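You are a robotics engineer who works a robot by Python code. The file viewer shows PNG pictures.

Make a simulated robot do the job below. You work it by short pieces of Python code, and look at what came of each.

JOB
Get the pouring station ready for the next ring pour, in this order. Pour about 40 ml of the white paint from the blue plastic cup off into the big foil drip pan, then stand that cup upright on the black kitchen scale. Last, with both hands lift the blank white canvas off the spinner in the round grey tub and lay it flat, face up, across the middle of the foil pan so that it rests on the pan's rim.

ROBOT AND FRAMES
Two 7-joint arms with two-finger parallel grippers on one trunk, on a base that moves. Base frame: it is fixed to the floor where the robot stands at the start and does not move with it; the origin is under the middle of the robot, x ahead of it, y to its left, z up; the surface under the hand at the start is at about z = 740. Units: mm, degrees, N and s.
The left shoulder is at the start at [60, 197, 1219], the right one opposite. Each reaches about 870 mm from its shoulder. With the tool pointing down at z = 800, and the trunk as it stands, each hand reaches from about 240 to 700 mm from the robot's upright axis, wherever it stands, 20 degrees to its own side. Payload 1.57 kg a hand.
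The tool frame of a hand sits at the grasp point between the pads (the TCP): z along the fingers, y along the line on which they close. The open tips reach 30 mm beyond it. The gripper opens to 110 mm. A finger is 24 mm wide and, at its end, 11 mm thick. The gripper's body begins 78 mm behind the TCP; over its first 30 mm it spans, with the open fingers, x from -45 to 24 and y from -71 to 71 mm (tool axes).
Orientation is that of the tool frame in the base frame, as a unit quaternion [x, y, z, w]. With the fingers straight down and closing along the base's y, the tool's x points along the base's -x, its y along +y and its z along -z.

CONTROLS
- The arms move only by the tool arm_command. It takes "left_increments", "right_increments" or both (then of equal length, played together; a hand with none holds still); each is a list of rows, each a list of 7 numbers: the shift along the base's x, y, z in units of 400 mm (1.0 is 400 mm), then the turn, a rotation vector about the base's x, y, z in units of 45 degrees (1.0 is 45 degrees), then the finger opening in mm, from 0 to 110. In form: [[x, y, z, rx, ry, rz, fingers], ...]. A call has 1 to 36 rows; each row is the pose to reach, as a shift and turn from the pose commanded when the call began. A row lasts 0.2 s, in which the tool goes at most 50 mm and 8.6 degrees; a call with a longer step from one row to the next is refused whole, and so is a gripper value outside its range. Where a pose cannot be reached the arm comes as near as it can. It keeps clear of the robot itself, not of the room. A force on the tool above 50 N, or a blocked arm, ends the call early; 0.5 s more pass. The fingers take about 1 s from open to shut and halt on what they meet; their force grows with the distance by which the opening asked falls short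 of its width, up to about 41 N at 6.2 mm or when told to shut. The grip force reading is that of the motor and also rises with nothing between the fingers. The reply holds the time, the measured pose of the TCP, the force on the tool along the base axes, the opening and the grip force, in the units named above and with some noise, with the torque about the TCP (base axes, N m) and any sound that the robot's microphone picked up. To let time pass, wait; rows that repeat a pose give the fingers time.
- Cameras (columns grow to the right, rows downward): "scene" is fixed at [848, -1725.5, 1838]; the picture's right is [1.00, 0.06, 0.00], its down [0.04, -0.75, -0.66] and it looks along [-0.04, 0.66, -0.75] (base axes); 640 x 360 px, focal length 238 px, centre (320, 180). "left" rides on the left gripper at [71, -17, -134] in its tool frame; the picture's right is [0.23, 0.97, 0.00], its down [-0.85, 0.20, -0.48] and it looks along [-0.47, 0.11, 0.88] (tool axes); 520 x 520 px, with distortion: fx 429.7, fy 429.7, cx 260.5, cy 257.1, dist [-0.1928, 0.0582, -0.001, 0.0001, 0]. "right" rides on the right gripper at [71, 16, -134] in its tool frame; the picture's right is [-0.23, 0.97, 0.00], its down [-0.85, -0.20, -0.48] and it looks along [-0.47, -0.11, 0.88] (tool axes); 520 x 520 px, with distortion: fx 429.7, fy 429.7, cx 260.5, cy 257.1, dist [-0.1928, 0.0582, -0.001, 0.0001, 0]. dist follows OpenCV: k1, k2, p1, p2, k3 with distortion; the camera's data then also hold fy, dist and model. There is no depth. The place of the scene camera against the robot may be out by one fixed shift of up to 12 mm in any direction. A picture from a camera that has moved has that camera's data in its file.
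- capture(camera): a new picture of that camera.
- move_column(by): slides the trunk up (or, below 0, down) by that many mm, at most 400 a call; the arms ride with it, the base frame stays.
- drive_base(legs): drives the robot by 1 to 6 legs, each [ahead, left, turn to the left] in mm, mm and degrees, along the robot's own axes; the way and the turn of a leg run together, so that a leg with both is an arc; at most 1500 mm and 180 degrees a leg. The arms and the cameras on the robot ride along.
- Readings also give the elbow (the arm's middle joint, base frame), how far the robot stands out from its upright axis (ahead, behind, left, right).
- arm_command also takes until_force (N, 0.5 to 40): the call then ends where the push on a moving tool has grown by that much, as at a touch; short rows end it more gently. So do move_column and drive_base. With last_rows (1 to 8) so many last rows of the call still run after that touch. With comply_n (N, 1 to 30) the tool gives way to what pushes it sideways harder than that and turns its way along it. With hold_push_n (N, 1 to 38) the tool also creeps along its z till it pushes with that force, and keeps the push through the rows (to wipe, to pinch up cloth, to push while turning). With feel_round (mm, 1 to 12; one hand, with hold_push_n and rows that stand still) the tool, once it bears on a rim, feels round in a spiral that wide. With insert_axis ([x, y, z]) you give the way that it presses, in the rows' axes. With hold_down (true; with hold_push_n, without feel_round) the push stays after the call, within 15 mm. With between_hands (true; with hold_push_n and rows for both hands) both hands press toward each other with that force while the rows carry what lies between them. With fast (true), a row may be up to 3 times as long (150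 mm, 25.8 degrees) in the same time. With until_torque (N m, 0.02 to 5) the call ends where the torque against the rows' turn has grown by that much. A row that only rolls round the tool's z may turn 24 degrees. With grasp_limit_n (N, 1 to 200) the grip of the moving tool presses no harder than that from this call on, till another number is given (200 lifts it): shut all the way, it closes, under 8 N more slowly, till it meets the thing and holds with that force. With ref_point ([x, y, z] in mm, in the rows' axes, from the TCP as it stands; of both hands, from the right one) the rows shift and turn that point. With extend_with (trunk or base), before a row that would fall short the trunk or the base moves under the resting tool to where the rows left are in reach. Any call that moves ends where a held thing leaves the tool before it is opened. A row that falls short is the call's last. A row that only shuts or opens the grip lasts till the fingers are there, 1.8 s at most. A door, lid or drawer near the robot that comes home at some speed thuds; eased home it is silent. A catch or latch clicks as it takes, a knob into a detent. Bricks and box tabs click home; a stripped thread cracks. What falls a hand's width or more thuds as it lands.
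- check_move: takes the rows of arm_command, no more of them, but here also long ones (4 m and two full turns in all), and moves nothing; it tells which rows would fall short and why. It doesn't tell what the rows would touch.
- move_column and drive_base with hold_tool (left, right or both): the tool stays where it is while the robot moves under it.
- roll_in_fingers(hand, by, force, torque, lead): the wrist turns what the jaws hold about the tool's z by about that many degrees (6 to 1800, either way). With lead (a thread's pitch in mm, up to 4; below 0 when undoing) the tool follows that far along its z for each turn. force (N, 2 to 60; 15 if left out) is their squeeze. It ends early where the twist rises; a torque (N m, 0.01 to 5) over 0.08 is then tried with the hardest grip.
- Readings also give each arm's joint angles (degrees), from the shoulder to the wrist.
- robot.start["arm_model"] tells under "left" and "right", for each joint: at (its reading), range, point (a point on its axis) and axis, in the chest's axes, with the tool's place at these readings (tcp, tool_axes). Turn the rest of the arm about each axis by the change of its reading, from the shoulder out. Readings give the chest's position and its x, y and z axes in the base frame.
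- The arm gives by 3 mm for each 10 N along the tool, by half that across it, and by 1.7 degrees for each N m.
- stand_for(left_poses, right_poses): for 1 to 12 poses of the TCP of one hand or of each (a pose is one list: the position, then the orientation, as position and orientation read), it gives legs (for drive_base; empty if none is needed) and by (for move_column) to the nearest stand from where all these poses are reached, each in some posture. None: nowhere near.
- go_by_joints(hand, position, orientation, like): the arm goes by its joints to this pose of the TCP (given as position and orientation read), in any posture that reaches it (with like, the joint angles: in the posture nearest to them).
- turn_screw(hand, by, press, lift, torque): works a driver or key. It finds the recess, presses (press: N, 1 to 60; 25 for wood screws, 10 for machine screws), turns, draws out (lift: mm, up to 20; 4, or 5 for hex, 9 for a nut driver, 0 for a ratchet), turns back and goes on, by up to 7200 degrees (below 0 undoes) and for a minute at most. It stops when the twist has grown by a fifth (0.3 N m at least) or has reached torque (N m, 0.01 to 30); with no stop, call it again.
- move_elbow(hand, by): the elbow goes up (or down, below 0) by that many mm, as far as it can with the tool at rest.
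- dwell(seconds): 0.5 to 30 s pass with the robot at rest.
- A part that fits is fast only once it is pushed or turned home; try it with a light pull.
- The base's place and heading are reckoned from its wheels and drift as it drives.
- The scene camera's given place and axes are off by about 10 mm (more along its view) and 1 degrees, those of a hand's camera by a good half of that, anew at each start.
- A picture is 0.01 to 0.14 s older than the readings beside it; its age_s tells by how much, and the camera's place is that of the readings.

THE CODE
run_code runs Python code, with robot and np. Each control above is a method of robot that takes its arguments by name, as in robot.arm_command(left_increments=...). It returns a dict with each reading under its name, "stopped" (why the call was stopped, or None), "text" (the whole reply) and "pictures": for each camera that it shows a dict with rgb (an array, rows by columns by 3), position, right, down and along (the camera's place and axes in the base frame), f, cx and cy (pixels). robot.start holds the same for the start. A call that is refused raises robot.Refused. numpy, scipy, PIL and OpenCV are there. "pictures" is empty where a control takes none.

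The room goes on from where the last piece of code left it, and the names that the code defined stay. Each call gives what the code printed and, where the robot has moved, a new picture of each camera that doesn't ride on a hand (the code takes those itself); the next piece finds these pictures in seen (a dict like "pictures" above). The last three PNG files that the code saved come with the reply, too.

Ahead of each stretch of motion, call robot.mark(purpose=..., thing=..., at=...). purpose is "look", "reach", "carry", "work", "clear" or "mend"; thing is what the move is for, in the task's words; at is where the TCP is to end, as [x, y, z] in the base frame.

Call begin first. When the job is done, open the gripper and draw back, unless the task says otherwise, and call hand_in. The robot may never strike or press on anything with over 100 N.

Request:
begin()

```text
The code runs in /workdir/runs/start0.
time_s: 0.0
left_position: [491.9, 247.6, 1104.4]
left_orientation: [0.0, 1.0, 0.0, -0.001]
left_force: [0.0, 0.3, -0.3]
left_wrist_torque: [-0.02, 0.0, -0.04]
left_opening: 110.0
left_finger_force: 0.0
left_joint angles: [3.7, 23.2, -3.9, 100.4, 1.8, 56.4, -8.3]
left_elbow: [213.6, 211.4, 1487.9]
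right_position: [384.3, -414.2, 1038.5]
right_orientation: [0.0, 1.0, 0.0, -0.001]
right_force: [0.3, 0.1, 0.4]
right_wrist_torque: [0.01, -0.01, 0.0]
right_opening: 110.1
right_finger_force: 0.1
right_joint angles: [33.7, 23.3, -0.4, 115.0, 0.3, 41.6, -34.3]
right_elbow: [192.6, -283.5, 1490.2]
trunk travel left (down, up): [-714.0, 276.0]
robot x, y, heading: [0.9, -0.2, -0.1]
stands out: [538.0, 289.0, 319.0, 486.0]
chest position: [2.8, -0.1, 1218.6]
chest axes: [[1.0, 0.0, -0.0021], [0.0, 1.0, 0.0006], [0.0021, -0.0006, 1.0]]
at 0 s; pictures: scene
```

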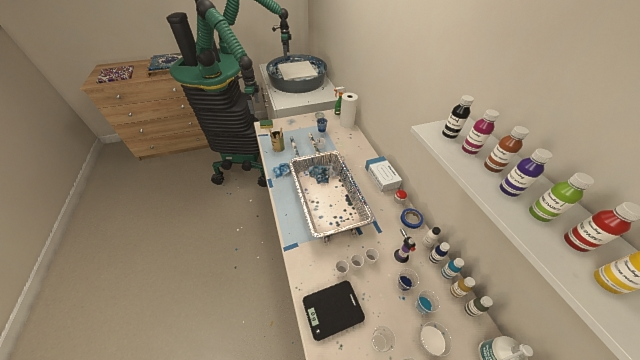

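```python
from PIL import Image
import cv2
print(robot.start.keys())
print(robot.start['arm_model'])
P={}
for c in ['scene','left','right']:
    r=robot.capture(camera=c)
    p=r['pictures'][c]; P[c]=p
    print(c,{k:v for k,v in p.items() if k!='rgb'})
    im=Image.fromarray(p['rgb'])
    s=3 if c=='scene' else 2
    im.resize((im.width*s,im.height*s),Image.LANCZOS).save(f'{c}0.png')
```

```text
dict_keys(['stopped', 'text', 'time_s', 'left_position', 'left_orientation', 'left_force', 'left_wrist_torque', 'left_opening', 'left_finger_force', 'left_joint angles', 'left_elbow', 'right_position', 'right_orientation', 'right_force', 'right_wrist_torque', 'right_opening', 'right_finger_force', 'right_joint angles', 'right_elbow', 'trunk travel left (down, up)', 'robot x, y, heading', 'stands out', 'chest position', 'chest axes', 'pictures', 'arm_model'])
{'left': {'at': [3.7, 23.2, -3.88, 100.41, 1.84, 56.39, -8.28], 'range': [[-129.0, 129.0], [-18.0, 155.0], [-147.0, 147.0], [2.0, 147.0], [-164.0, 164.0], [-115.0, 115.0], [-172.0, 172.0]], 'point': [[57.7, 197.9, -99.0], [57.5, 197.9, 1.0], [93.9, 200.3, 86.7], [211.4, 210.5, 272.8], [312.6, 224.0, 247.9], [486.4, 249.2, 131.9], [486.6, 249.2, 61.9]], 'axis': [[-0.0021, 0.0006, 1.0], [-0.0645, 0.9979, -0.0007], [-0.3913, -0.0259, -0.9199], [-0.1265, 0.9916, 0.0258], [-0.8258, -0.1197, 0.5511], [-0.1441, 0.9896, -0.001], [-0.003, 0.0006, 1.0]], 'slides': [False, False, False, False, False, False, False], 'tcp': [487.1, 249.1, -111.1], 'tool_axes': [[-1.0, -0.0001, -0.003], [-0.0001, 1.0, -0.0006], [0.003, -0.0006, -1.0]]}, 'right': {'at': [33.7, 23.3, -0.43, 115.01, 0.3, 41.64, -34.32], 'range': [[-129.0, 129.0], [-18.0, 155.0], [-147.0, 147.0], [2.0, 147.0], [-164.0, 164.0], [-115.0, 115.0], [-172.0, 172.0]], 'point': [[57.7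, -196.5, -98.8], [57.5, -196.5, 1.2], [88.0, -216.9, 86.9], [186.1, -282.8, 272.8], [262.6, -334.7, 222.6], [378.5, -413.6, 65.8], [378.8, -413.6, -4.2]], 'axis': [[0.0021, -0.0006, -1.0], [0.5548, 0.832, 0.0006], [0.3272, -0.2189, 0.9192], [0.5605, 0.8281, -0.0023], [0.5511, -0.3751, -0.7454], [0.5638, 0.8259, 0.0012], [0.003, -0.0006, -1.0]], 'slides': [False, False, False, False, False, False, False], 'tcp': [379.3, -413.7, -177.2], 'tool_axes': [[-1.0, -0.0001, -0.003], [-0.0001, 1.0, -0.0006], [0.003, -0.0006, -1.0]]}}
scene {'position': array([  848. , -1725.5,  1838. ]), 'right': array([0.9982, 0.0592, 0.    ]), 'down': array([ 0.0443, -0.7472, -0.6632]), 'along': array([-0.0393,  0.662 , -0.7485]), 'f': 238.4, 'cx': 320.0, 'cy': 180.0, 'age_s': 0.029}
left {'position': array([ 421.9,  232.3, 1239.8]), 'right': array([-0.2267,  0.9739,  0.0013]), 'down': array([0.856 , 0.1986, 0.4773]), 'along': array([ 0.4646,  0.1092, -0.8787]), 'f': 429.7, 'cx': 260.5, 'cy': 257.1, 'fy': 429.7, 'dist': array([-1.928e-01,  5.820e-02, -1.000e-03,  1.000e-04,  0.000e+00]), 'model': 'radial', 'age_s': 0.048}
right {'position': array([ 312.1, -398.9, 1171.6]), 'right': array([0.2248, 0.9744, 0.0025]), 'down': array([ 0.856 , -0.1986,  0.4774]), 'along': array([ 0.4656, -0.1052, -0.8787]), 'f': 429.7, 'cx': 260.5, 'cy': 257.1, 'fy': 429.7, 'dist': array([-1.928e-01,  5.820e-02, -1.000e-03,  1.000e-04,  0.000e+00]), 'model': 'radial', 'age_s': 0.044}
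at 0 s; pictures: scene0.png, left0.png, right0.png
```

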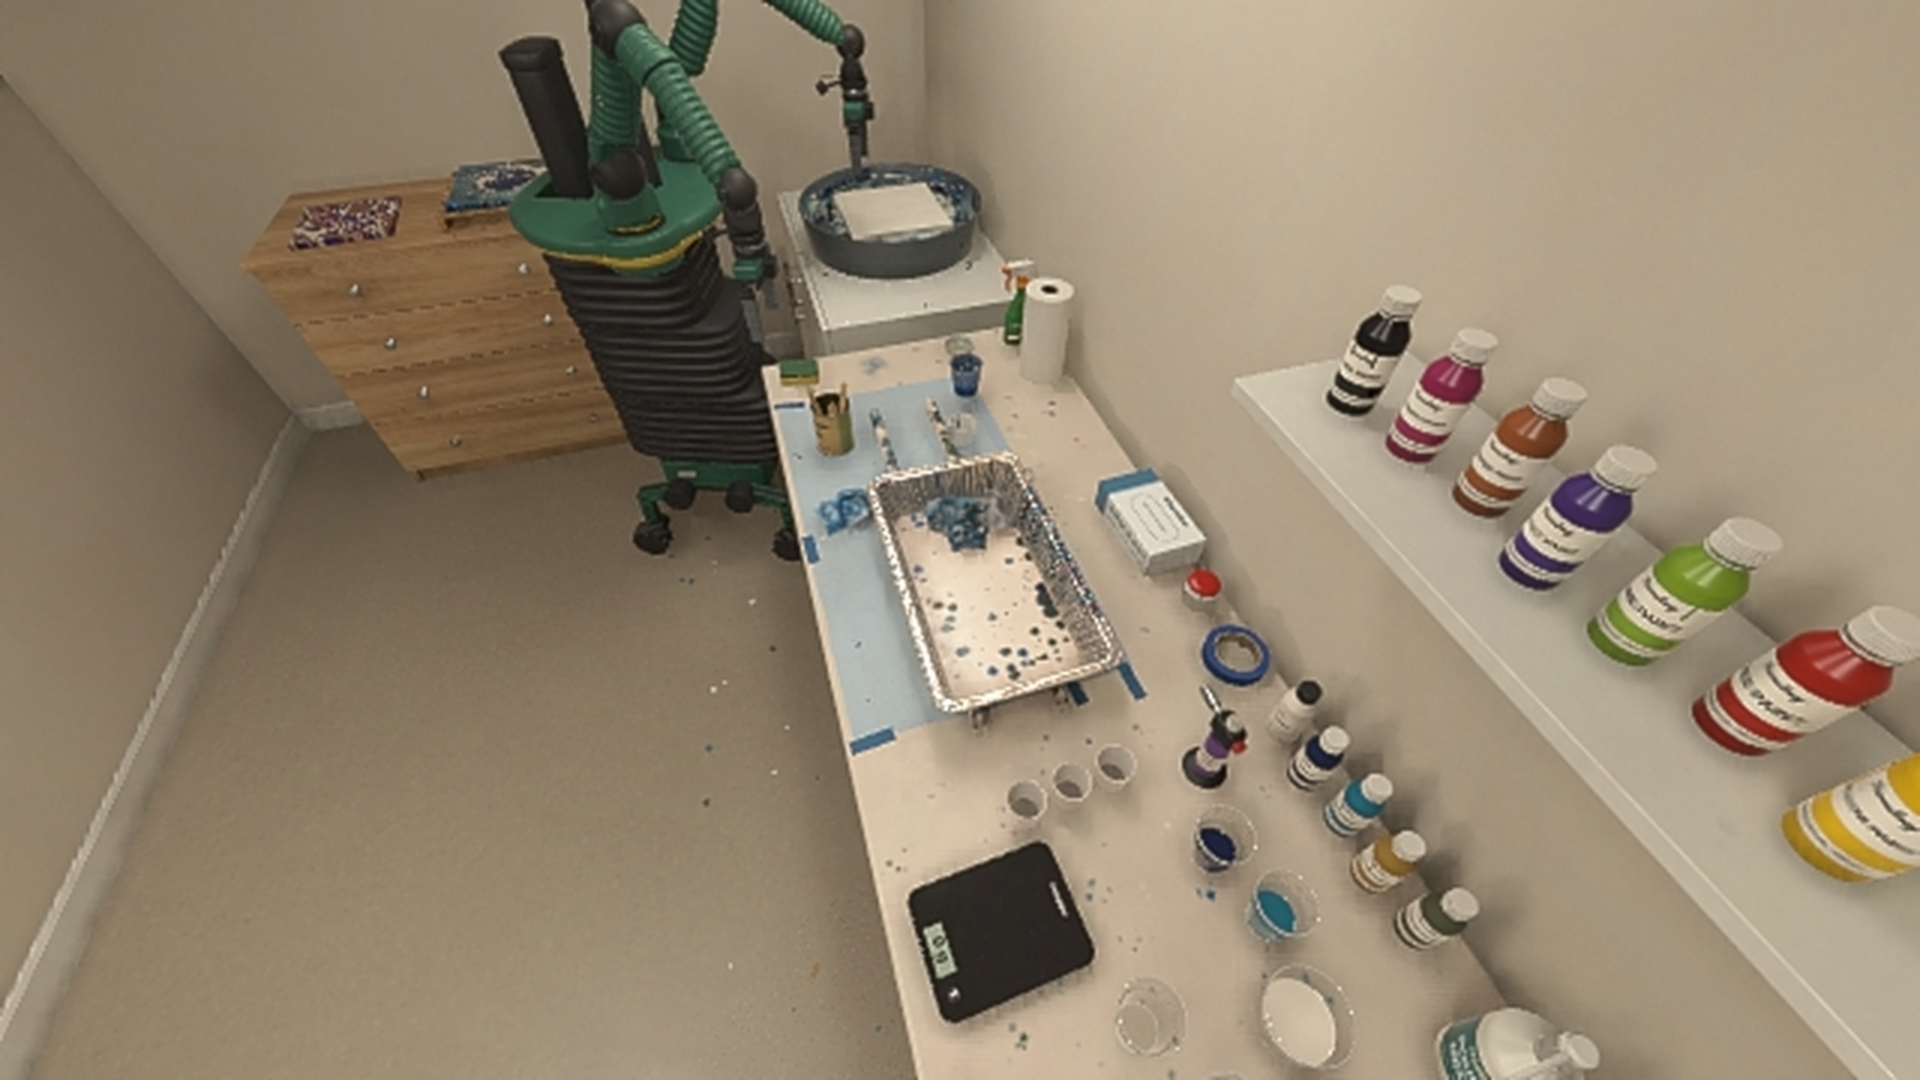

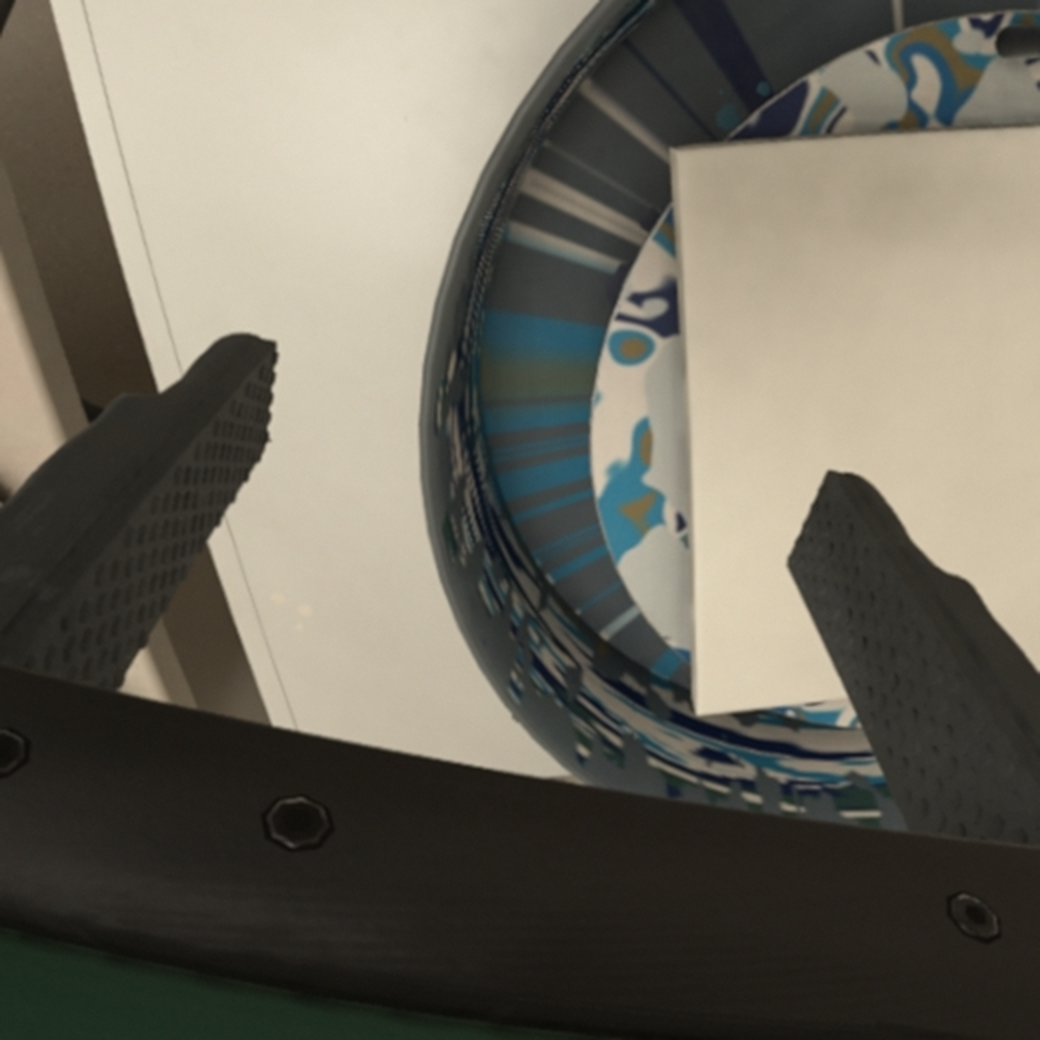

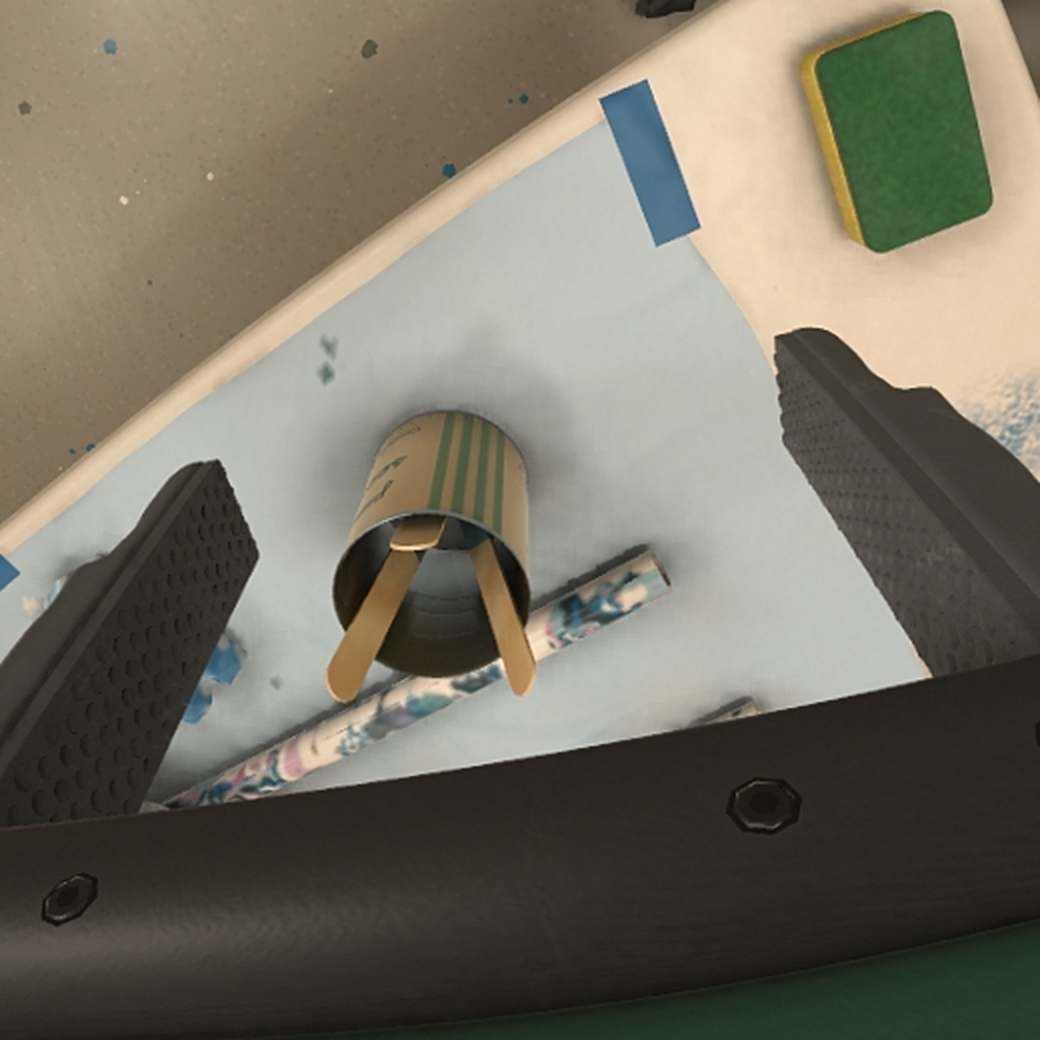

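```python
from scipy.spatial.transform import Rotation as Rot
from PIL import ImageDraw
def cap(c,n=1):
    ps=[robot.capture(camera=c)['pictures'][c] for _ in range(n)]
    p=dict(ps[-1]); p['rgb']=np.mean([q['rgb'].astype(float) for q in ps],0).round().astype(np.uint8)
    for k in ['position','right','down','along']:
        p[k]=np.mean([q[k] for q in ps],0)
    return p
def Kd(p):
    K=np.array([[p['f'],0,p['cx']],[0,p.get('fy',p['f']),p['cy']],[0,0,1.]])
    return K,np.array(p.get('dist',np.zeros(5)),float)
def ray(p,u,v):
    K,d=Kd(p)
    x,y=cv2.undistortPointsIter(np.array([[[u,v]]],float),K,d,None,None,(3,50,1e-9))[0,0]
    r=x*np.array(p['right'])+y*np.array(p['down'])+np.array(p['along'])
    return r/np.linalg.norm(r)
def onz(p,u,v,z):
    r=ray(p,u,v); o=np.array(p['position']); return o+r*(z-o[2])/r[2]
def proj(p,X):
    X=np.atleast_2d(np.array(X,float))-p['position']
    C=np.stack([X@p['right'],X@p['down'],X@p['along']],1)
    K,d=Kd(p)
    return cv2.projectPoints(C,np.zeros(3),np.zeros(3),K,d)[0][:,0]
def tri(obs):
    A=np.zeros((3,3));b=np.zeros(3)
    for p,u,v in obs:
        r=ray(p,u,v);M=np.eye(3)-np.outer(r,r);A+=M;b+=M@p['position']
    X=np.linalg.solve(A,b)
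    return X,[np.linalg.norm(np.cross(X-p['position'],ray(p,u,v))) for p,u,v in obs]
def crop(p,box,s,name,grid=10,pts=None,lines=None):
    x0,y0,x1,y1=box
    im=Image.fromarray(p['rgb']).crop(box).resize(((x1-x0)*s,(y1-y0)*s),Image.BICUBIC)
    d=ImageDraw.Draw(im)
    f=lambda u,v:((u-x0+.5)*s,(v-y0+.5)*s)
    if grid:
        for x in range((x0//grid+1)*grid,x1,grid):
            X=f(x,0)[0]; d.line([(X,0),(X,8)],fill='red'); d.text((X+2,8),str(x),fill='red')
        for y in range((y0//grid+1)*grid,y1,grid):
            Y=f(0,y)[1]; d.line([(0,Y),(8,Y)],fill='red'); d.text((10,Y-5),str(y),fill='red')
    if pts is not None:
        for u,v in proj(p,pts):
            X,Y=f(u,v); d.ellipse([X-2,Y-2,X+2,Y+2],fill='lime')
    if lines is not None:
        for L in lines:
            d.line([f(u,v) for u,v in proj(p,L)],fill='magenta',width=1)
    im.save(name)
S0=cap('scene',12)
L0=cap('left',3);R0=cap('right',3)
crop(S0,(250,85,370,185),10,'a.png')
crop(S0,(250,35,350,115),12,'b.png')
crop(S0,(265,140,405,350),6,'c.png')
```

```text
at 0 s; pictures: a.png, b.png, c.png
```

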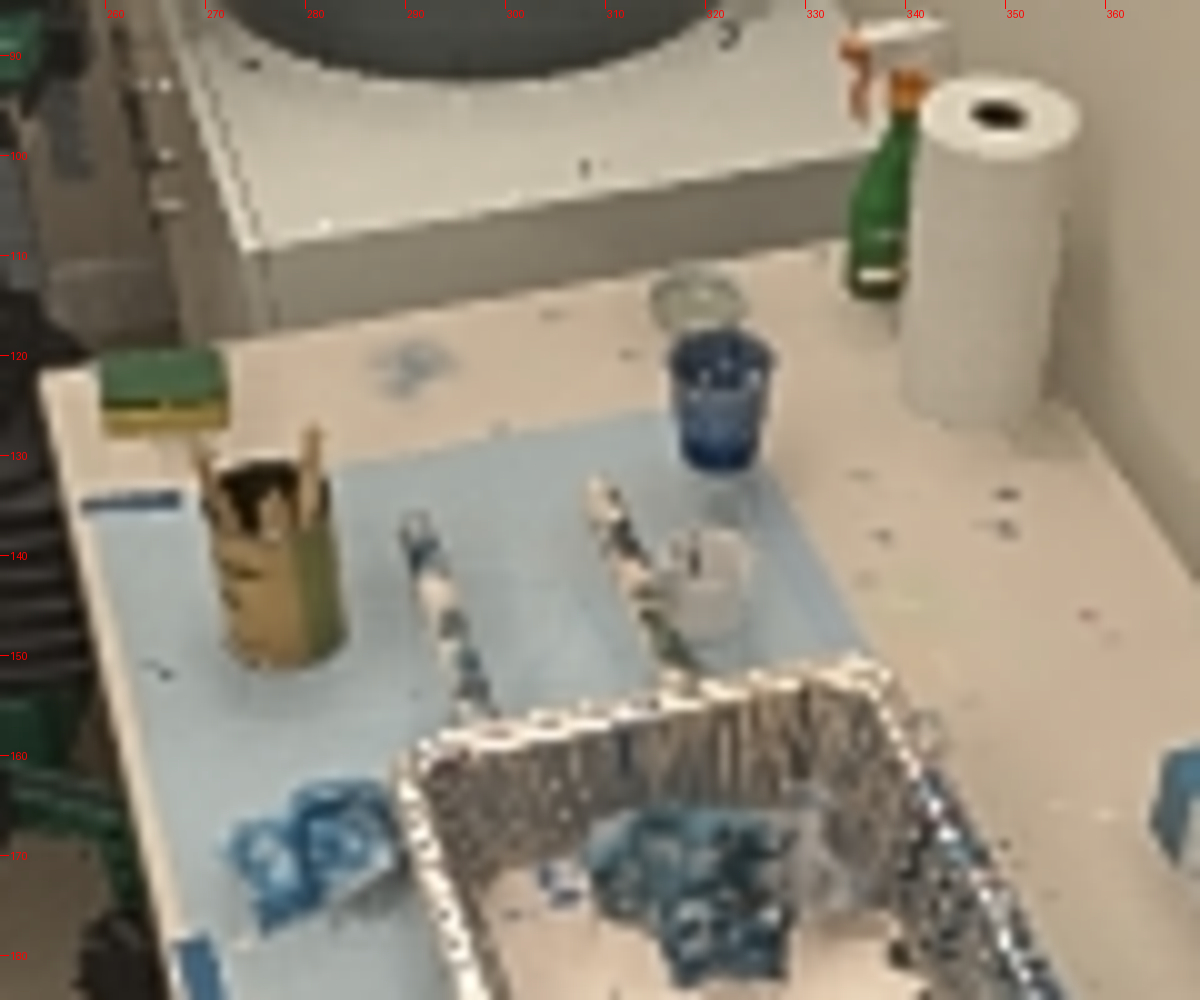

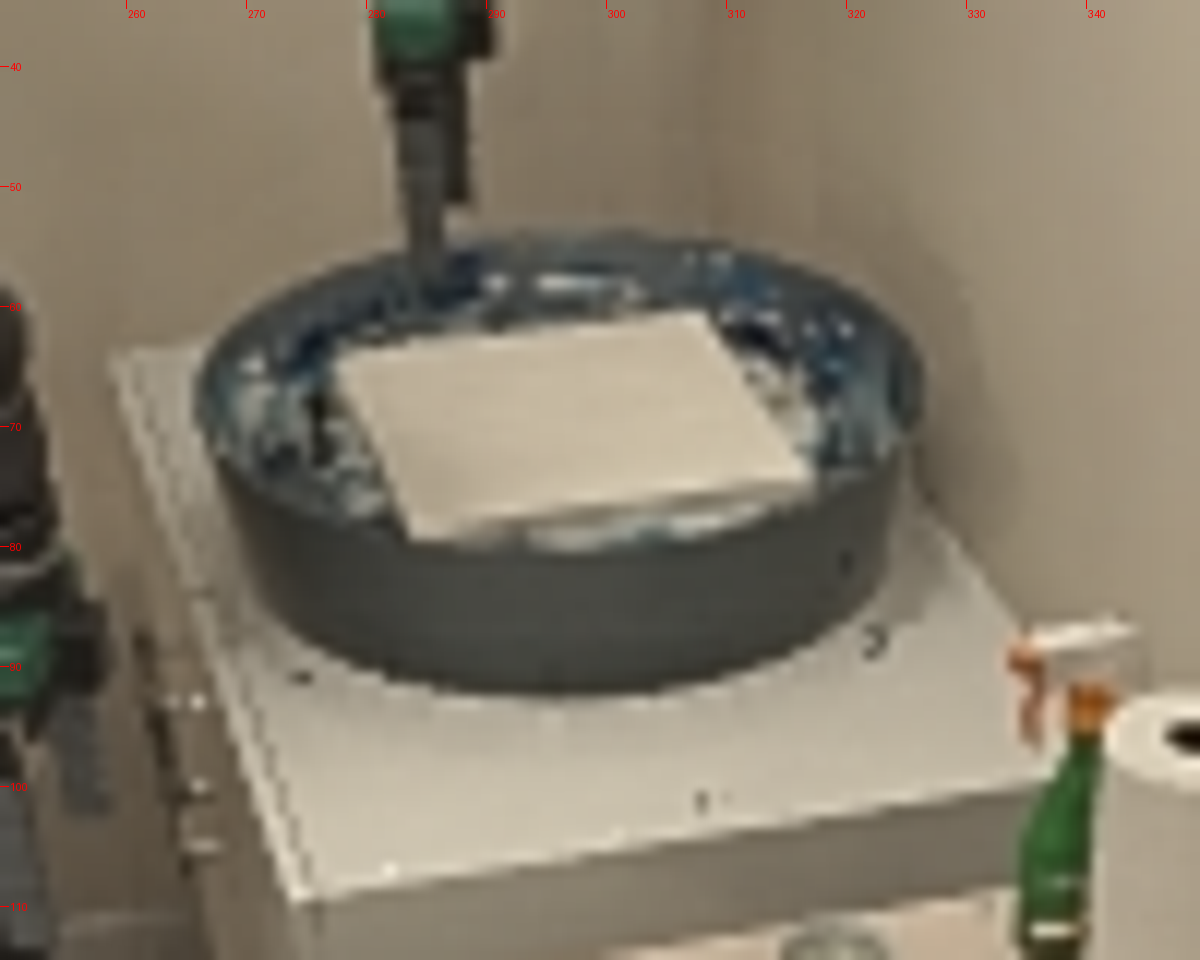

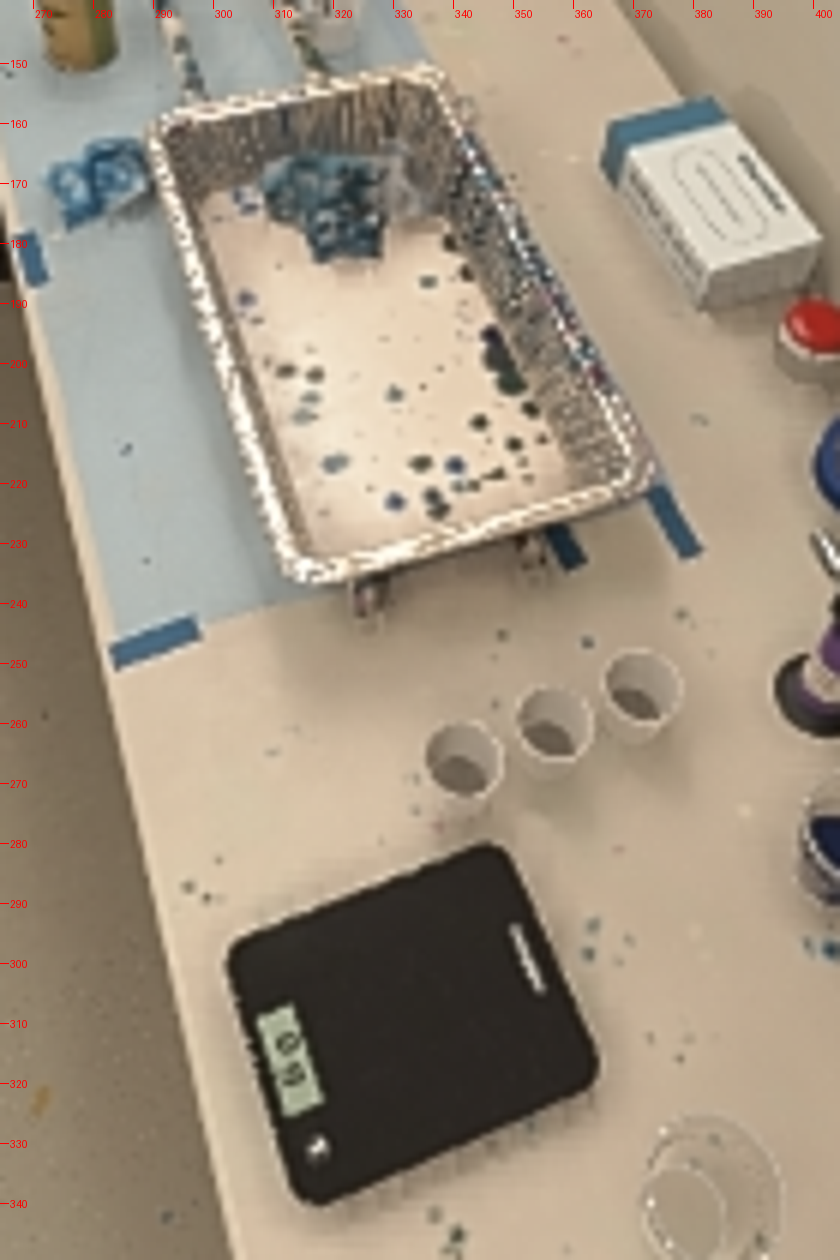

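```python
np.set_printoptions(precision=1,suppress=True,linewidth=150)
def pz(n,p,u,v,z): print(n,onz(p,u,v,z))
for n,u,v,z in [('table near-left corner',253.5,121.3,740),('table edge',263,185,740),('table edge',304,350,740),('table back',357,125,740),('table back',379,155,740),('table far end',333,108.5,740),
 ('cup bottom front',321,131.5,740),('cup bottom ctr',321,129,740),('cuprim L',316,120.3,830),('cuprim R',326.8,120.3,830),('rim far',321.5,117,830),('rim near',321.5,124,830),
 ('small cup',319,146,740),('lid',319,114.5,745),('towel',346,123,740),('spray',338,112,740),('can',278,148,740),
 ('pan',288,158.5,840),('pan',337.5,149.5,840),('pan',375.5,220,840),('pan',313,238,840),
 ('scale',301,296,760),('scale',348,278.5,760),('scale',366,320,760),('scale',315,342,760),
 ('tape',257.5,134.3,740),('tape',267,133.3,740),('rod end',290.5,137,750),('rod end',309,133,750),('rod e2',326,241,750),('rod e2',354,234,750),
 ('minicup',341.5,266,790),('minicup',357,260,790),('minicup',371.5,254,790),
 ('cab',274,109.5,850),('cab',258.5,64,850),('cab',336,99,850)]: pz(n,S0,u,v,z)
print('right cam')
for n,u,v in [('tape',600,98),('tape',647,80),('tape',700,227),('tape',656,246),('edge',0,525),('edge',715,0),('end',1005,0),('end',1040,85),('canb',455,460),('spot',326,372)]: pz(n,R0,u/2-.25,v/2-.25,740)
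pz('rod',R0,330,285,750)
print('canvas')
print(tri([(L0,675/2,150/2),(S0,284,78.3)]))
print(tri([(L0,697/2,714/2),(S0,317.3,73.6)]))
for z in [930,950,970,990]:
    print(z,[onz(S0,u,v,z) for u,v in [(284,78.3),(317.3,73.6),(307.8,60.3),(277.2,64.2)]],onz(L0,337,75,z),onz(L0,348,357,z))
print(proj(S0,[[491.9,247.6-60,1074],[491.9,247.6+60,1074],[384.3,-414.2-60,1008.5],[384.3,-414.2+60,1008.5]]))
crop(S0,(305,105,335,155),24,'a.png',grid=5)
crop(S0,(160,0,320,200),6,'b.png')
```

```text
table near-left corner [ 231.4 -169.2  740. ]
table edge [ 449.  -815.1  740. ]
table edge [  780.8 -1612.9   740. ]
table back [1042.3 -170.1  740. ]
table back [1176.4 -504.5  740. ]
table far end [851.7  51.2 740. ]
cup bottom front [ 769.  -268.4  740. ]
cup bottom ctr [ 767.3 -237.5  740. ]
cuprim L [ 731.8 -257.7  830. ]
cuprim R [ 810.1 -253.   830. ]
rim far [ 769.4 -213.6  830. ]
rim near [ 774.1 -300.5  830. ]
small cup [ 764.4 -435.4  740. ]
lid [740.6 -52.  745. ]
towel [ 957.8 -148.8  740. ]
spray [894.    1.2 740. ]
can [ 479.9 -473.7  740. ]
pan [ 591.1 -680.   840. ]
pan [ 890.6 -579.7  840. ]
pan [ 1080.8 -1086.6   840. ]
pan [  784.6 -1200.7   840. ]
scale [  750.1 -1429.9   760. ]
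scale [  949.5 -1345.7   760. ]
scale [ 1017.9 -1503.2   760. ]
scale [  820.9 -1587.9   760. ]
tape [ 301.1 -330.   740. ]
tape [ 368.9 -314.   740. ]
rod end [ 552.5 -359.7  750. ]
rod end [ 682.3 -304.9  750. ]
rod e2 [  844.6 -1165.9   750. ]
rod e2 [  984.9 -1118.7   750. ]
minicup [  918.8 -1303.4   790. ]
minicup [  988.8 -1271.7   790. ]
minicup [ 1056.7 -1239.2   790. ]
cab [ 409.8 -166.6  850. ]
cab [109.3 618.7 850. ]
cab [871.9  11.6 850. ]
right cam
tape [ 332.2 -364.6  740. ]
tape [ 328.6 -341.4  740. ]
tape [ 402.6 -327.8  740. ]
tape [ 407.4 -351.   740. ]
edge [ 475.1 -766.8  740. ]
edge [ 299.4 -303.9  740. ]
end [ 321.5 -163.8  740. ]
end [ 363.5 -146.6  740. ]
canb [ 498.9 -478.7  740. ]
spot [ 433.3 -532.4  740. ]
rod [ 589.9 -378.8  750. ]
canvas
(array([425.3, 298. , 871.1]), [np.float64(12.078892731018694), np.float64(12.078892731018788)])
(array([703.5, 395.7, 880.2]), [np.float64(8.32142073416178), np.float64(8.321420734161729)])
930 [array([440.5, 169.8, 930. ]), array([706.8, 270.7, 930. ]), array([601.9, 534.4, 930. ]), array([336.8, 434.7, 930. ])] [434.6 289.8 930. ] [673.1 377.4 930. ]
950 [array([449.5, 128. , 950. ]), array([709.9, 226.7, 950. ]), array([607.3, 484.6, 950. ]), array([348.1, 387.1, 950. ])] [433.8 286.1 950. ] [656.9 368.  950. ]
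970 [array([458.5,  86.3, 970. ]), array([713. , 182.7, 970. ]), array([612.7, 434.8, 970. ]), array([359.3, 339.5, 970. ])] [433.  282.4 970. ] [640.7 358.7 970. ]
990 [array([467.5,  44.5, 990. ]), array([716.1, 138.8, 990. ]), array([618.1, 385. , 990. ]), array([370.6, 291.9, 990. ])] [432.2 278.7 990. ] [624.4 349.3 990. ]
[[288.8  59.2]
 [291.   53.1]
 [256.8 114.1]
 [261.2 103.7]]
at 0 s; pictures: a.png, b.png
```

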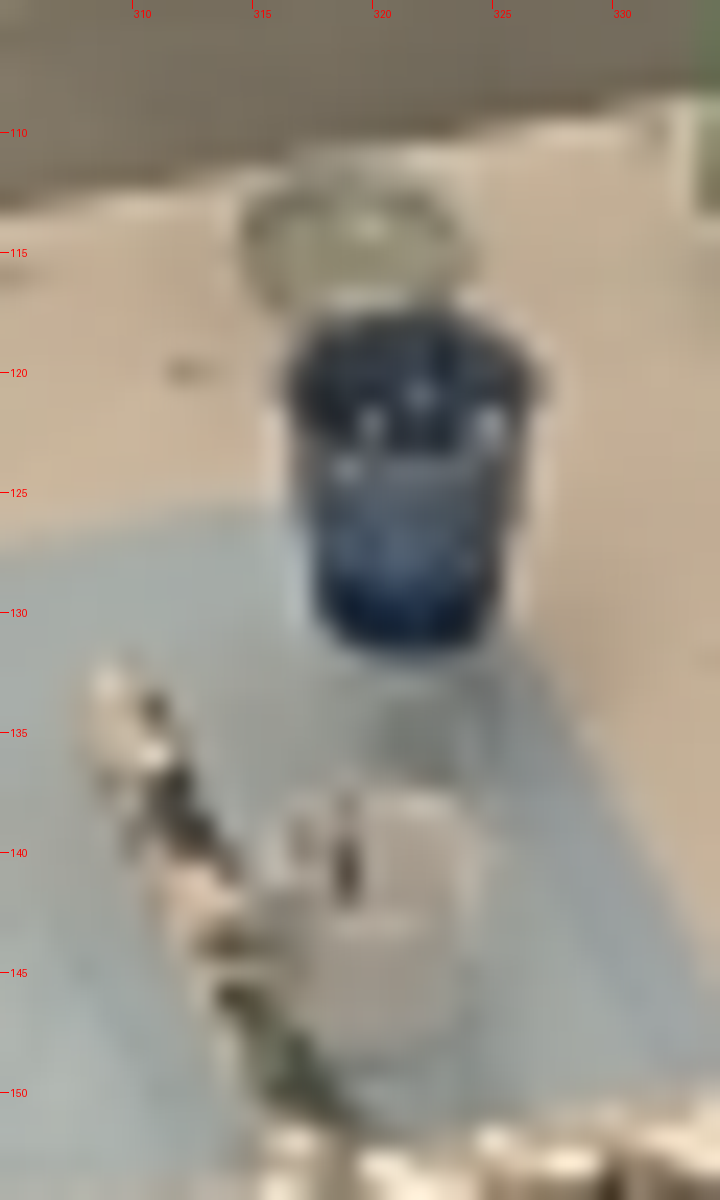

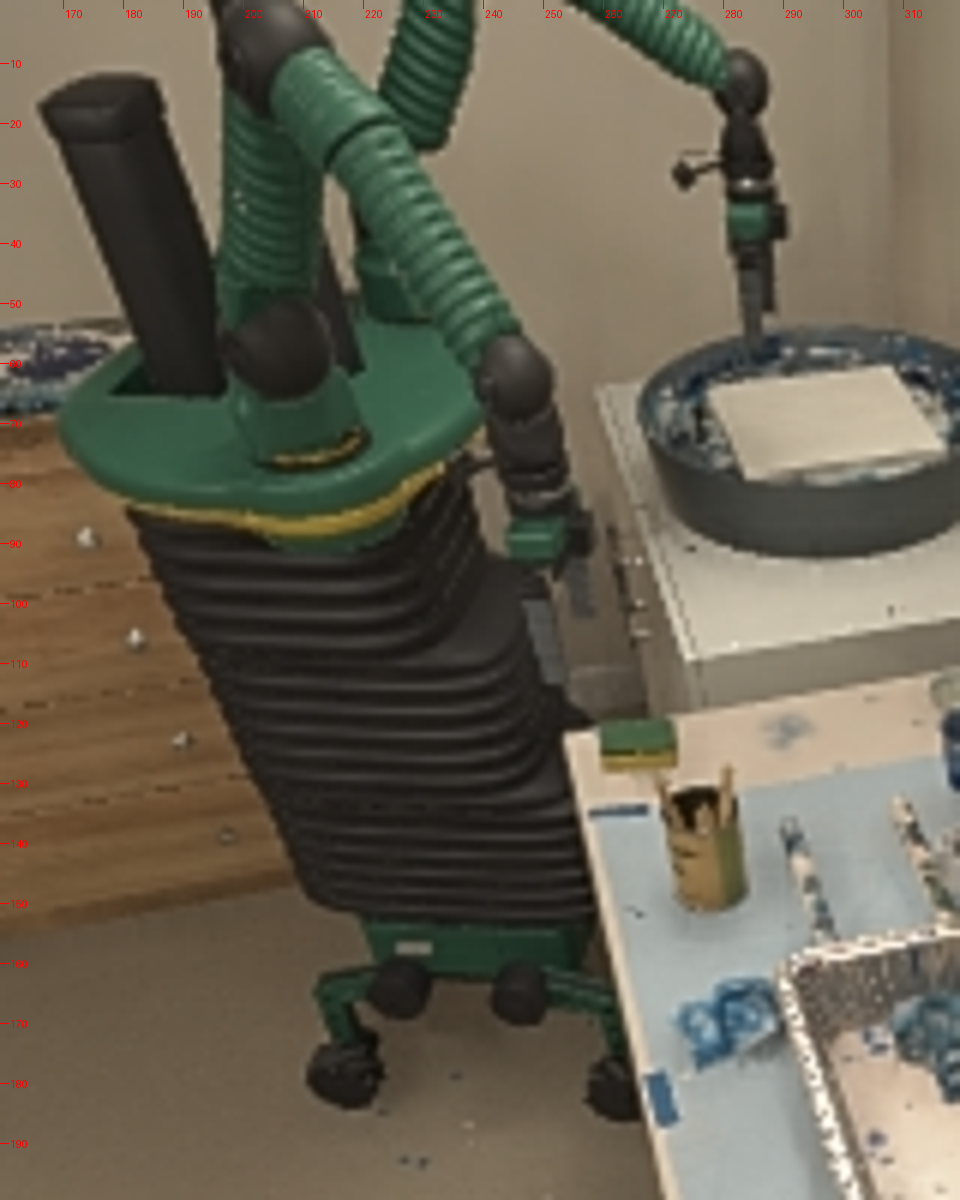

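```python
from scipy.optimize import least_squares
def adj(p,x):
    q=dict(p);R=Rot.from_rotvec(np.radians(x[3:6]))
    q['position']=np.array(p['position'])+x[:3]
    for k in ['right','down','along']: q[k]=R.apply(p[k])
    return q
crop(S0,(240,75,300,145),16,'a.png',grid=5)
crop(S0,(265,0,305,70),16,'b.png',grid=5)
print(proj(S0,[[384,-414,1281.5],[491.5,247.6,1347.4],[192.6,-283.5,1490.2],[60,-197,1219]]))
F=[];import time
t=time.time()
for i in range(40):
    r=robot.capture(camera='right');F.append(r.get('right_force'))
print(r['text']); print(time.time()-t)
print(F[:5])
```

```text
[[249.5  64.5]
 [286.2  15.4]
 [210.7  11.7]
 [209.8  58.7]]
taken
9.664817333221436
[None, None, None, None, None]
at 0 s; pictures: a.png, b.png
```

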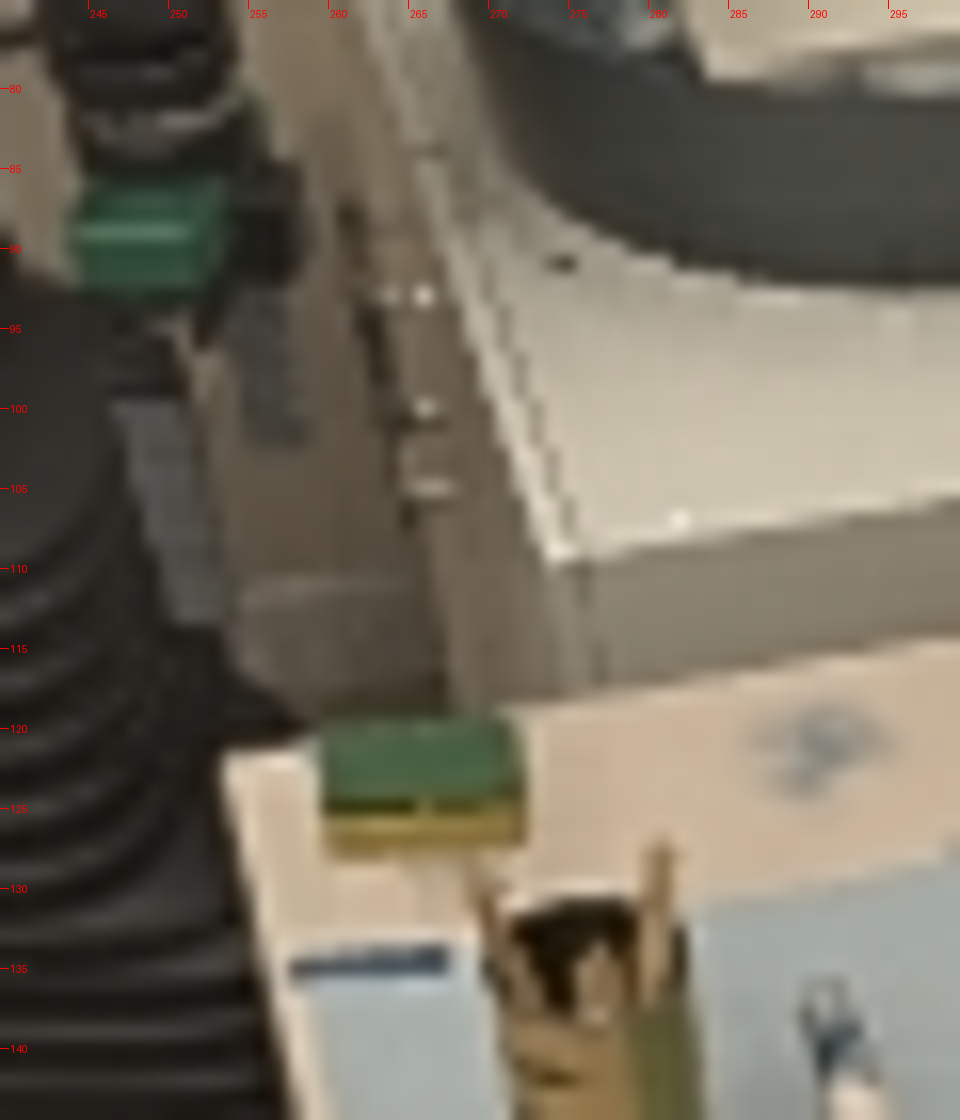

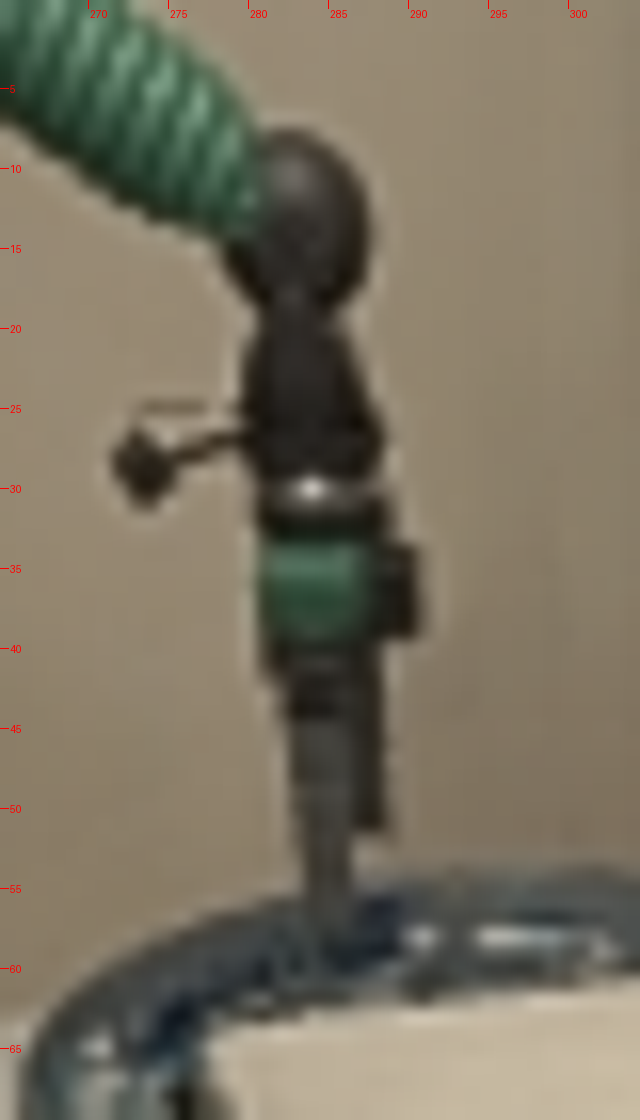

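```python
LM=[([491.9,187.6,1074],(285,58),.8),([491.9,307.6,1074],(287.3,51.5),.5),([384.3,-474.2,1008.5],(251.7,113.2),.5),([384.3,-354.2,1008.5],(257,102.3),.5),
([384,-414,1281.5],(245.3,62.5),1),([491.5,247.6,1347.4],(282.9,13.6),.7),
([332.2,-364.6,740],(257.6,135.9),.8),([328.6,-341.4,740],(257.4,134.1),.8),([402.6,-327.8,740],(267.3,133.4),.8),([407.4,-351,740],(267.4,135.3),.8),([433.3,-532.4,740],(266,151.8),.8)]
def fitS():
    def res(x):
        q=adj(S0,x); r=[(proj(q,X)[0]-np.array(uv))/s for X,uv,s in LM]
        return np.concatenate(r+[x[:3]/10,x[3:]/.7])
    o=least_squares(res,np.zeros(6)); print(np.round(o.x,2).tolist(),o.fun); return adj(S0,o.x),o.x
S,Sx=fitS()
TH=np.radians(20.8); A=np.array([np.cos(TH),np.sin(TH),0]);B=np.array([-np.sin(TH),np.cos(TH),0]);Z=np.array([0,0,1.])
def ab(X): X=np.array(X);return np.array([X@A,X@B,X[2]])
def W(a,b,z): return a*A+b*B+z*Z
def pz(n,p,u,v,z): X=onz(p,u,v,z);print(n,X,'ab',ab(X))
for n,u,v,z in [('table near-left corner',253.3,121.8,740),('table edge',267,185,740),('table edge',304,350,740),('table back',357,125,740),('table back',379,155,740),('table far end',333,108.5,740),
 ('cup bottom front',321.2,131.7,740),('cup bottom ctr',321.2,129.2,740),('cuprim L',316.1,120.3,830),('cuprim R',327,120.3,830),('rim far',321.5,117.2,830),('rim near',321.5,123.6,830),
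 ('small cup',319.3,146.5,740),('jar',319,115,745),('towel',346,123,740),('spray',338,112,740),('can',278,148,740),
 ('pan',288,158.5,840),('pan',337.5,149.5,840),('pan',375.5,220,840),('pan',313,238,840),
 ('scale',301,296,760),('scale',348,278.5,760),('scale',366,320,760),('scale',315,342,760),
 ('rod end',290.5,137,750),('rod end',309,133,750),('rod e2',326,241,750),('rod e2',354,234,750),
 ('minicup',341.5,266,790),('minicup',357,260,790),('minicup',371.5,254,790),
 ('cab',274,109.5,750),('cab',258.5,64,750),('cab',336,99,750),('wheel',217,180,30),('wheel',263,182,30)]: pz(n,S,u,v,z)
print(tri([(L0,675/2,150/2),(S,284,78.3)]))
print(tri([(L0,697/2,714/2),(S,317.3,73.6)]))
def circ(c,r,n=40): t=np.linspace(0,2*np.pi,n);return np.array(c)+r*np.stack([np.cos(t),np.sin(t),0*t],1)
```

```text
[10.03, 1.6, -1.03, -0.21, -0.45, -0.34] [ 0.2 -0.4  0.1  0.1  1.8 -0.8  0.1  0.  -0.4  0.2 -0.7 -0.  -1.2  0.4 -0.6  0.1 -0.   0.1 -0.1  0.2 -0.3  0.6  1.   0.2 -0.1 -0.3 -0.6 -0.5]
table near-left corner [ 265.7 -190.9  740. ] ab [ 180.6 -272.8  740. ]
table edge [ 499.7 -819.9  740. ] ab [ 176.  -943.9  740. ]
table edge [  800.3 -1615.2   740. ] ab [  174.6 -1794.1   740. ]
table back [1069.3 -181.   740. ] ab [ 935.4 -548.9  740. ]
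table back [1201.5 -512.1  740. ] ab [ 941.4 -905.4  740. ]
table far end [880.9  36.7 740. ] ab [ 836.5 -278.5  740. ]
cup bottom front [ 798.4 -281.9  740. ] ab [ 646.3 -547.   740. ]
cup bottom ctr [ 796.9 -251.4  740. ] ab [ 655.7 -518.   740. ]
cuprim L [ 760.  -269.6  830. ] ab [ 614.7 -521.9  830. ]
cuprim R [ 838.4 -264.5  830. ] ab [ 689.8 -545.   830. ]
rim far [ 796.9 -228.4  830. ] ab [ 663.9 -496.5  830. ]
rim near [ 800.8 -307.   830. ] ab [ 639.6 -571.4  830. ]
small cup [ 793.6 -450.   740. ] ab [ 582.  -702.5  740. ]
jar [770.3 -73.  745. ] ab [ 694.2 -341.7  745. ]
towel [ 985.2 -160.4  740. ] ab [ 864.  -499.8  740. ]
spray [922.6 -12.4 740. ] ab [ 858.1 -339.2  740. ]
can [ 508.8 -483.6  740. ] ab [ 303.9 -632.7  740. ]
pan [ 616.9 -687.8  840. ] ab [ 332.5 -862.   840. ]
pan [ 915.  -587.6  840. ] ab [ 646.7 -874.2  840. ]
pan [ 1102.1 -1091.    840. ] ab [  642.8 -1411.3   840. ]
pan [  805.8 -1204.2   840. ] ab [  325.7 -1411.8   840. ]
scale [  770.6 -1432.5   760. ] ab [  211.7 -1612.8   760. ]
scale [  970.1 -1349.3   760. ] ab [  427.7 -1605.8   760. ]
scale [ 1037.6 -1506.7   760. ] ab [  435. -1777.   760.]
scale [  840.3 -1590.4   760. ] ab [  220.8 -1785.1   760. ]
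rod end [ 581.4 -370.8  750. ] ab [ 411.8 -553.1  750. ]
rod end [ 710.4 -316.1  750. ] ab [ 551.9 -547.8  750. ]
rod e2 [  866.6 -1169.8   750. ] ab [  394.7 -1401.3   750. ]
rod e2 [ 1006.9 -1123.2   750. ] ab [  542.4 -1407.5   750. ]
minicup [  939.4 -1306.9   790. ] ab [  414.1 -1555.4   790. ]
minicup [ 1009.6 -1275.5   790. ] ab [  490.9 -1550.9   790. ]
minicup [ 1077.7 -1243.2   790. ] ab [  566.  -1544.9   790. ]
cab [399.  -25.8 750. ] ab [ 363.8 -165.8  750. ]
cab [ 80.7 818.9 750. ] ab [366.2 736.9 750. ]
cab [904.  171.2 750. ] ab [ 905.9 -160.9  750. ]
wheel [-245.6 -199.7   30. ] ab [-300.5  -99.5   30. ]
wheel [ 220.1 -198.4   30. ] ab [ 135.3 -263.6   30. ]
(array([439.5, 305. , 853.2]), [np.float64(1.89006713171155), np.float64(1.8900671317115865)])
(array([728.8, 410.3, 857.9]), [np.float64(2.236879095454836), np.float64(2.236879095454789)])
at 0 s; pictures: none, as the robot has not moved
```

```python
from scipy.interpolate import CubicSpline, PchipInterpolator
ST=dict(robot.start)
def upd(r,show=True):
    ST.update({k:v for k,v in r.items() if k!='pictures'})
    if show: print(r['text'])
    return r
def pose(h): return np.array(ST[h+'_position'],float),Rot.from_quat(ST[h+'_orientation'])
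RD=Rot.from_quat([0,1,0,0])
def ori(tilt,yaw=0):  # tilt below horizontal, camera beneath
    return Rot.from_euler('z',yaw,degrees=True)*Rot.from_euler('y',-(90-tilt),degrees=True)*RD
def mkrows(h,wps,n=None,vmax=36,wmax=6.5,g0=None,start=None):
    p0,R0_=start or pose(h); g0=ST[h+'_opening'] if g0 is None else g0
    Q=[np.r_[0,0,0,0,0,0,min(g0,110)]]
    for p,R,g in wps: Q.append(np.r_[np.array(p)-p0,np.degrees((R*R0_.inv()).as_rotvec()),g])
    Q=np.array(Q);d=np.diff(Q,axis=0)
    L=np.maximum(np.maximum(np.linalg.norm(d[:,:3],axis=1)/vmax,np.linalg.norm(d[:,3:6],axis=1)/wmax),1e-3)
    s=np.r_[0,np.cumsum(L)];f=PchipInterpolator(s,Q)
    if n is None: n=int(min(36,max(3,np.ceil(s[-1]*1.1+2))))
    k=np.arange(n)+.5;ramp=min(3,n/2);v=np.minimum(1,np.minimum(k,n-k)/ramp);u=np.cumsum(v)/v.sum()*s[-1]
    X=f(np.clip(u,0,s[-1]));X[:,:3]/=400;X[:,3:6]/=45;X[:,6]=np.clip(X[:,6],0,110)
    return X.tolist()
rows=mkrows('right',[([640,-275,930],ori(55),110),([710,-262,815],ori(25),110),([800,-262,795],ori(25),110)])
print(len(rows));print(robot.check_move(right_increments=rows)['text'])
rows=mkrows('right',[([640,-275,930],ori(55),110),([710,-262,815],ori(25),110),([820,-262,790],ori(25),110)])
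print(robot.check_move(right_increments=rows)['text'])
print(robot.stand_for(right_poses=[[800,-262,795]+ori(25).as_quat().tolist()]))
c=np.array([798,-255,740.])
crop(S,(305,105,335,140),24,'a.png',grid=5,lines=[circ(c,28),circ(c+[0,0,85],39)])
```

```text
20
every row is in reach
right hand would fall short: row 21 (row 21: the arm is stretched; short by 9.0 mm and 0.0 degrees; the last pose is in reach with the trunk moved by -150.0 mm; with extend_with the robot looks for a place from which the rows are in reach)
{'stopped': None, 'text': 'legs: [[0.0, 0.0, 15.0]]\nby: -200.0', 'legs': [[0.0, 0.0, 15.0]], 'by': -200.0, 'pictures': {}}
at 0 s; pictures: scene, a.png
```

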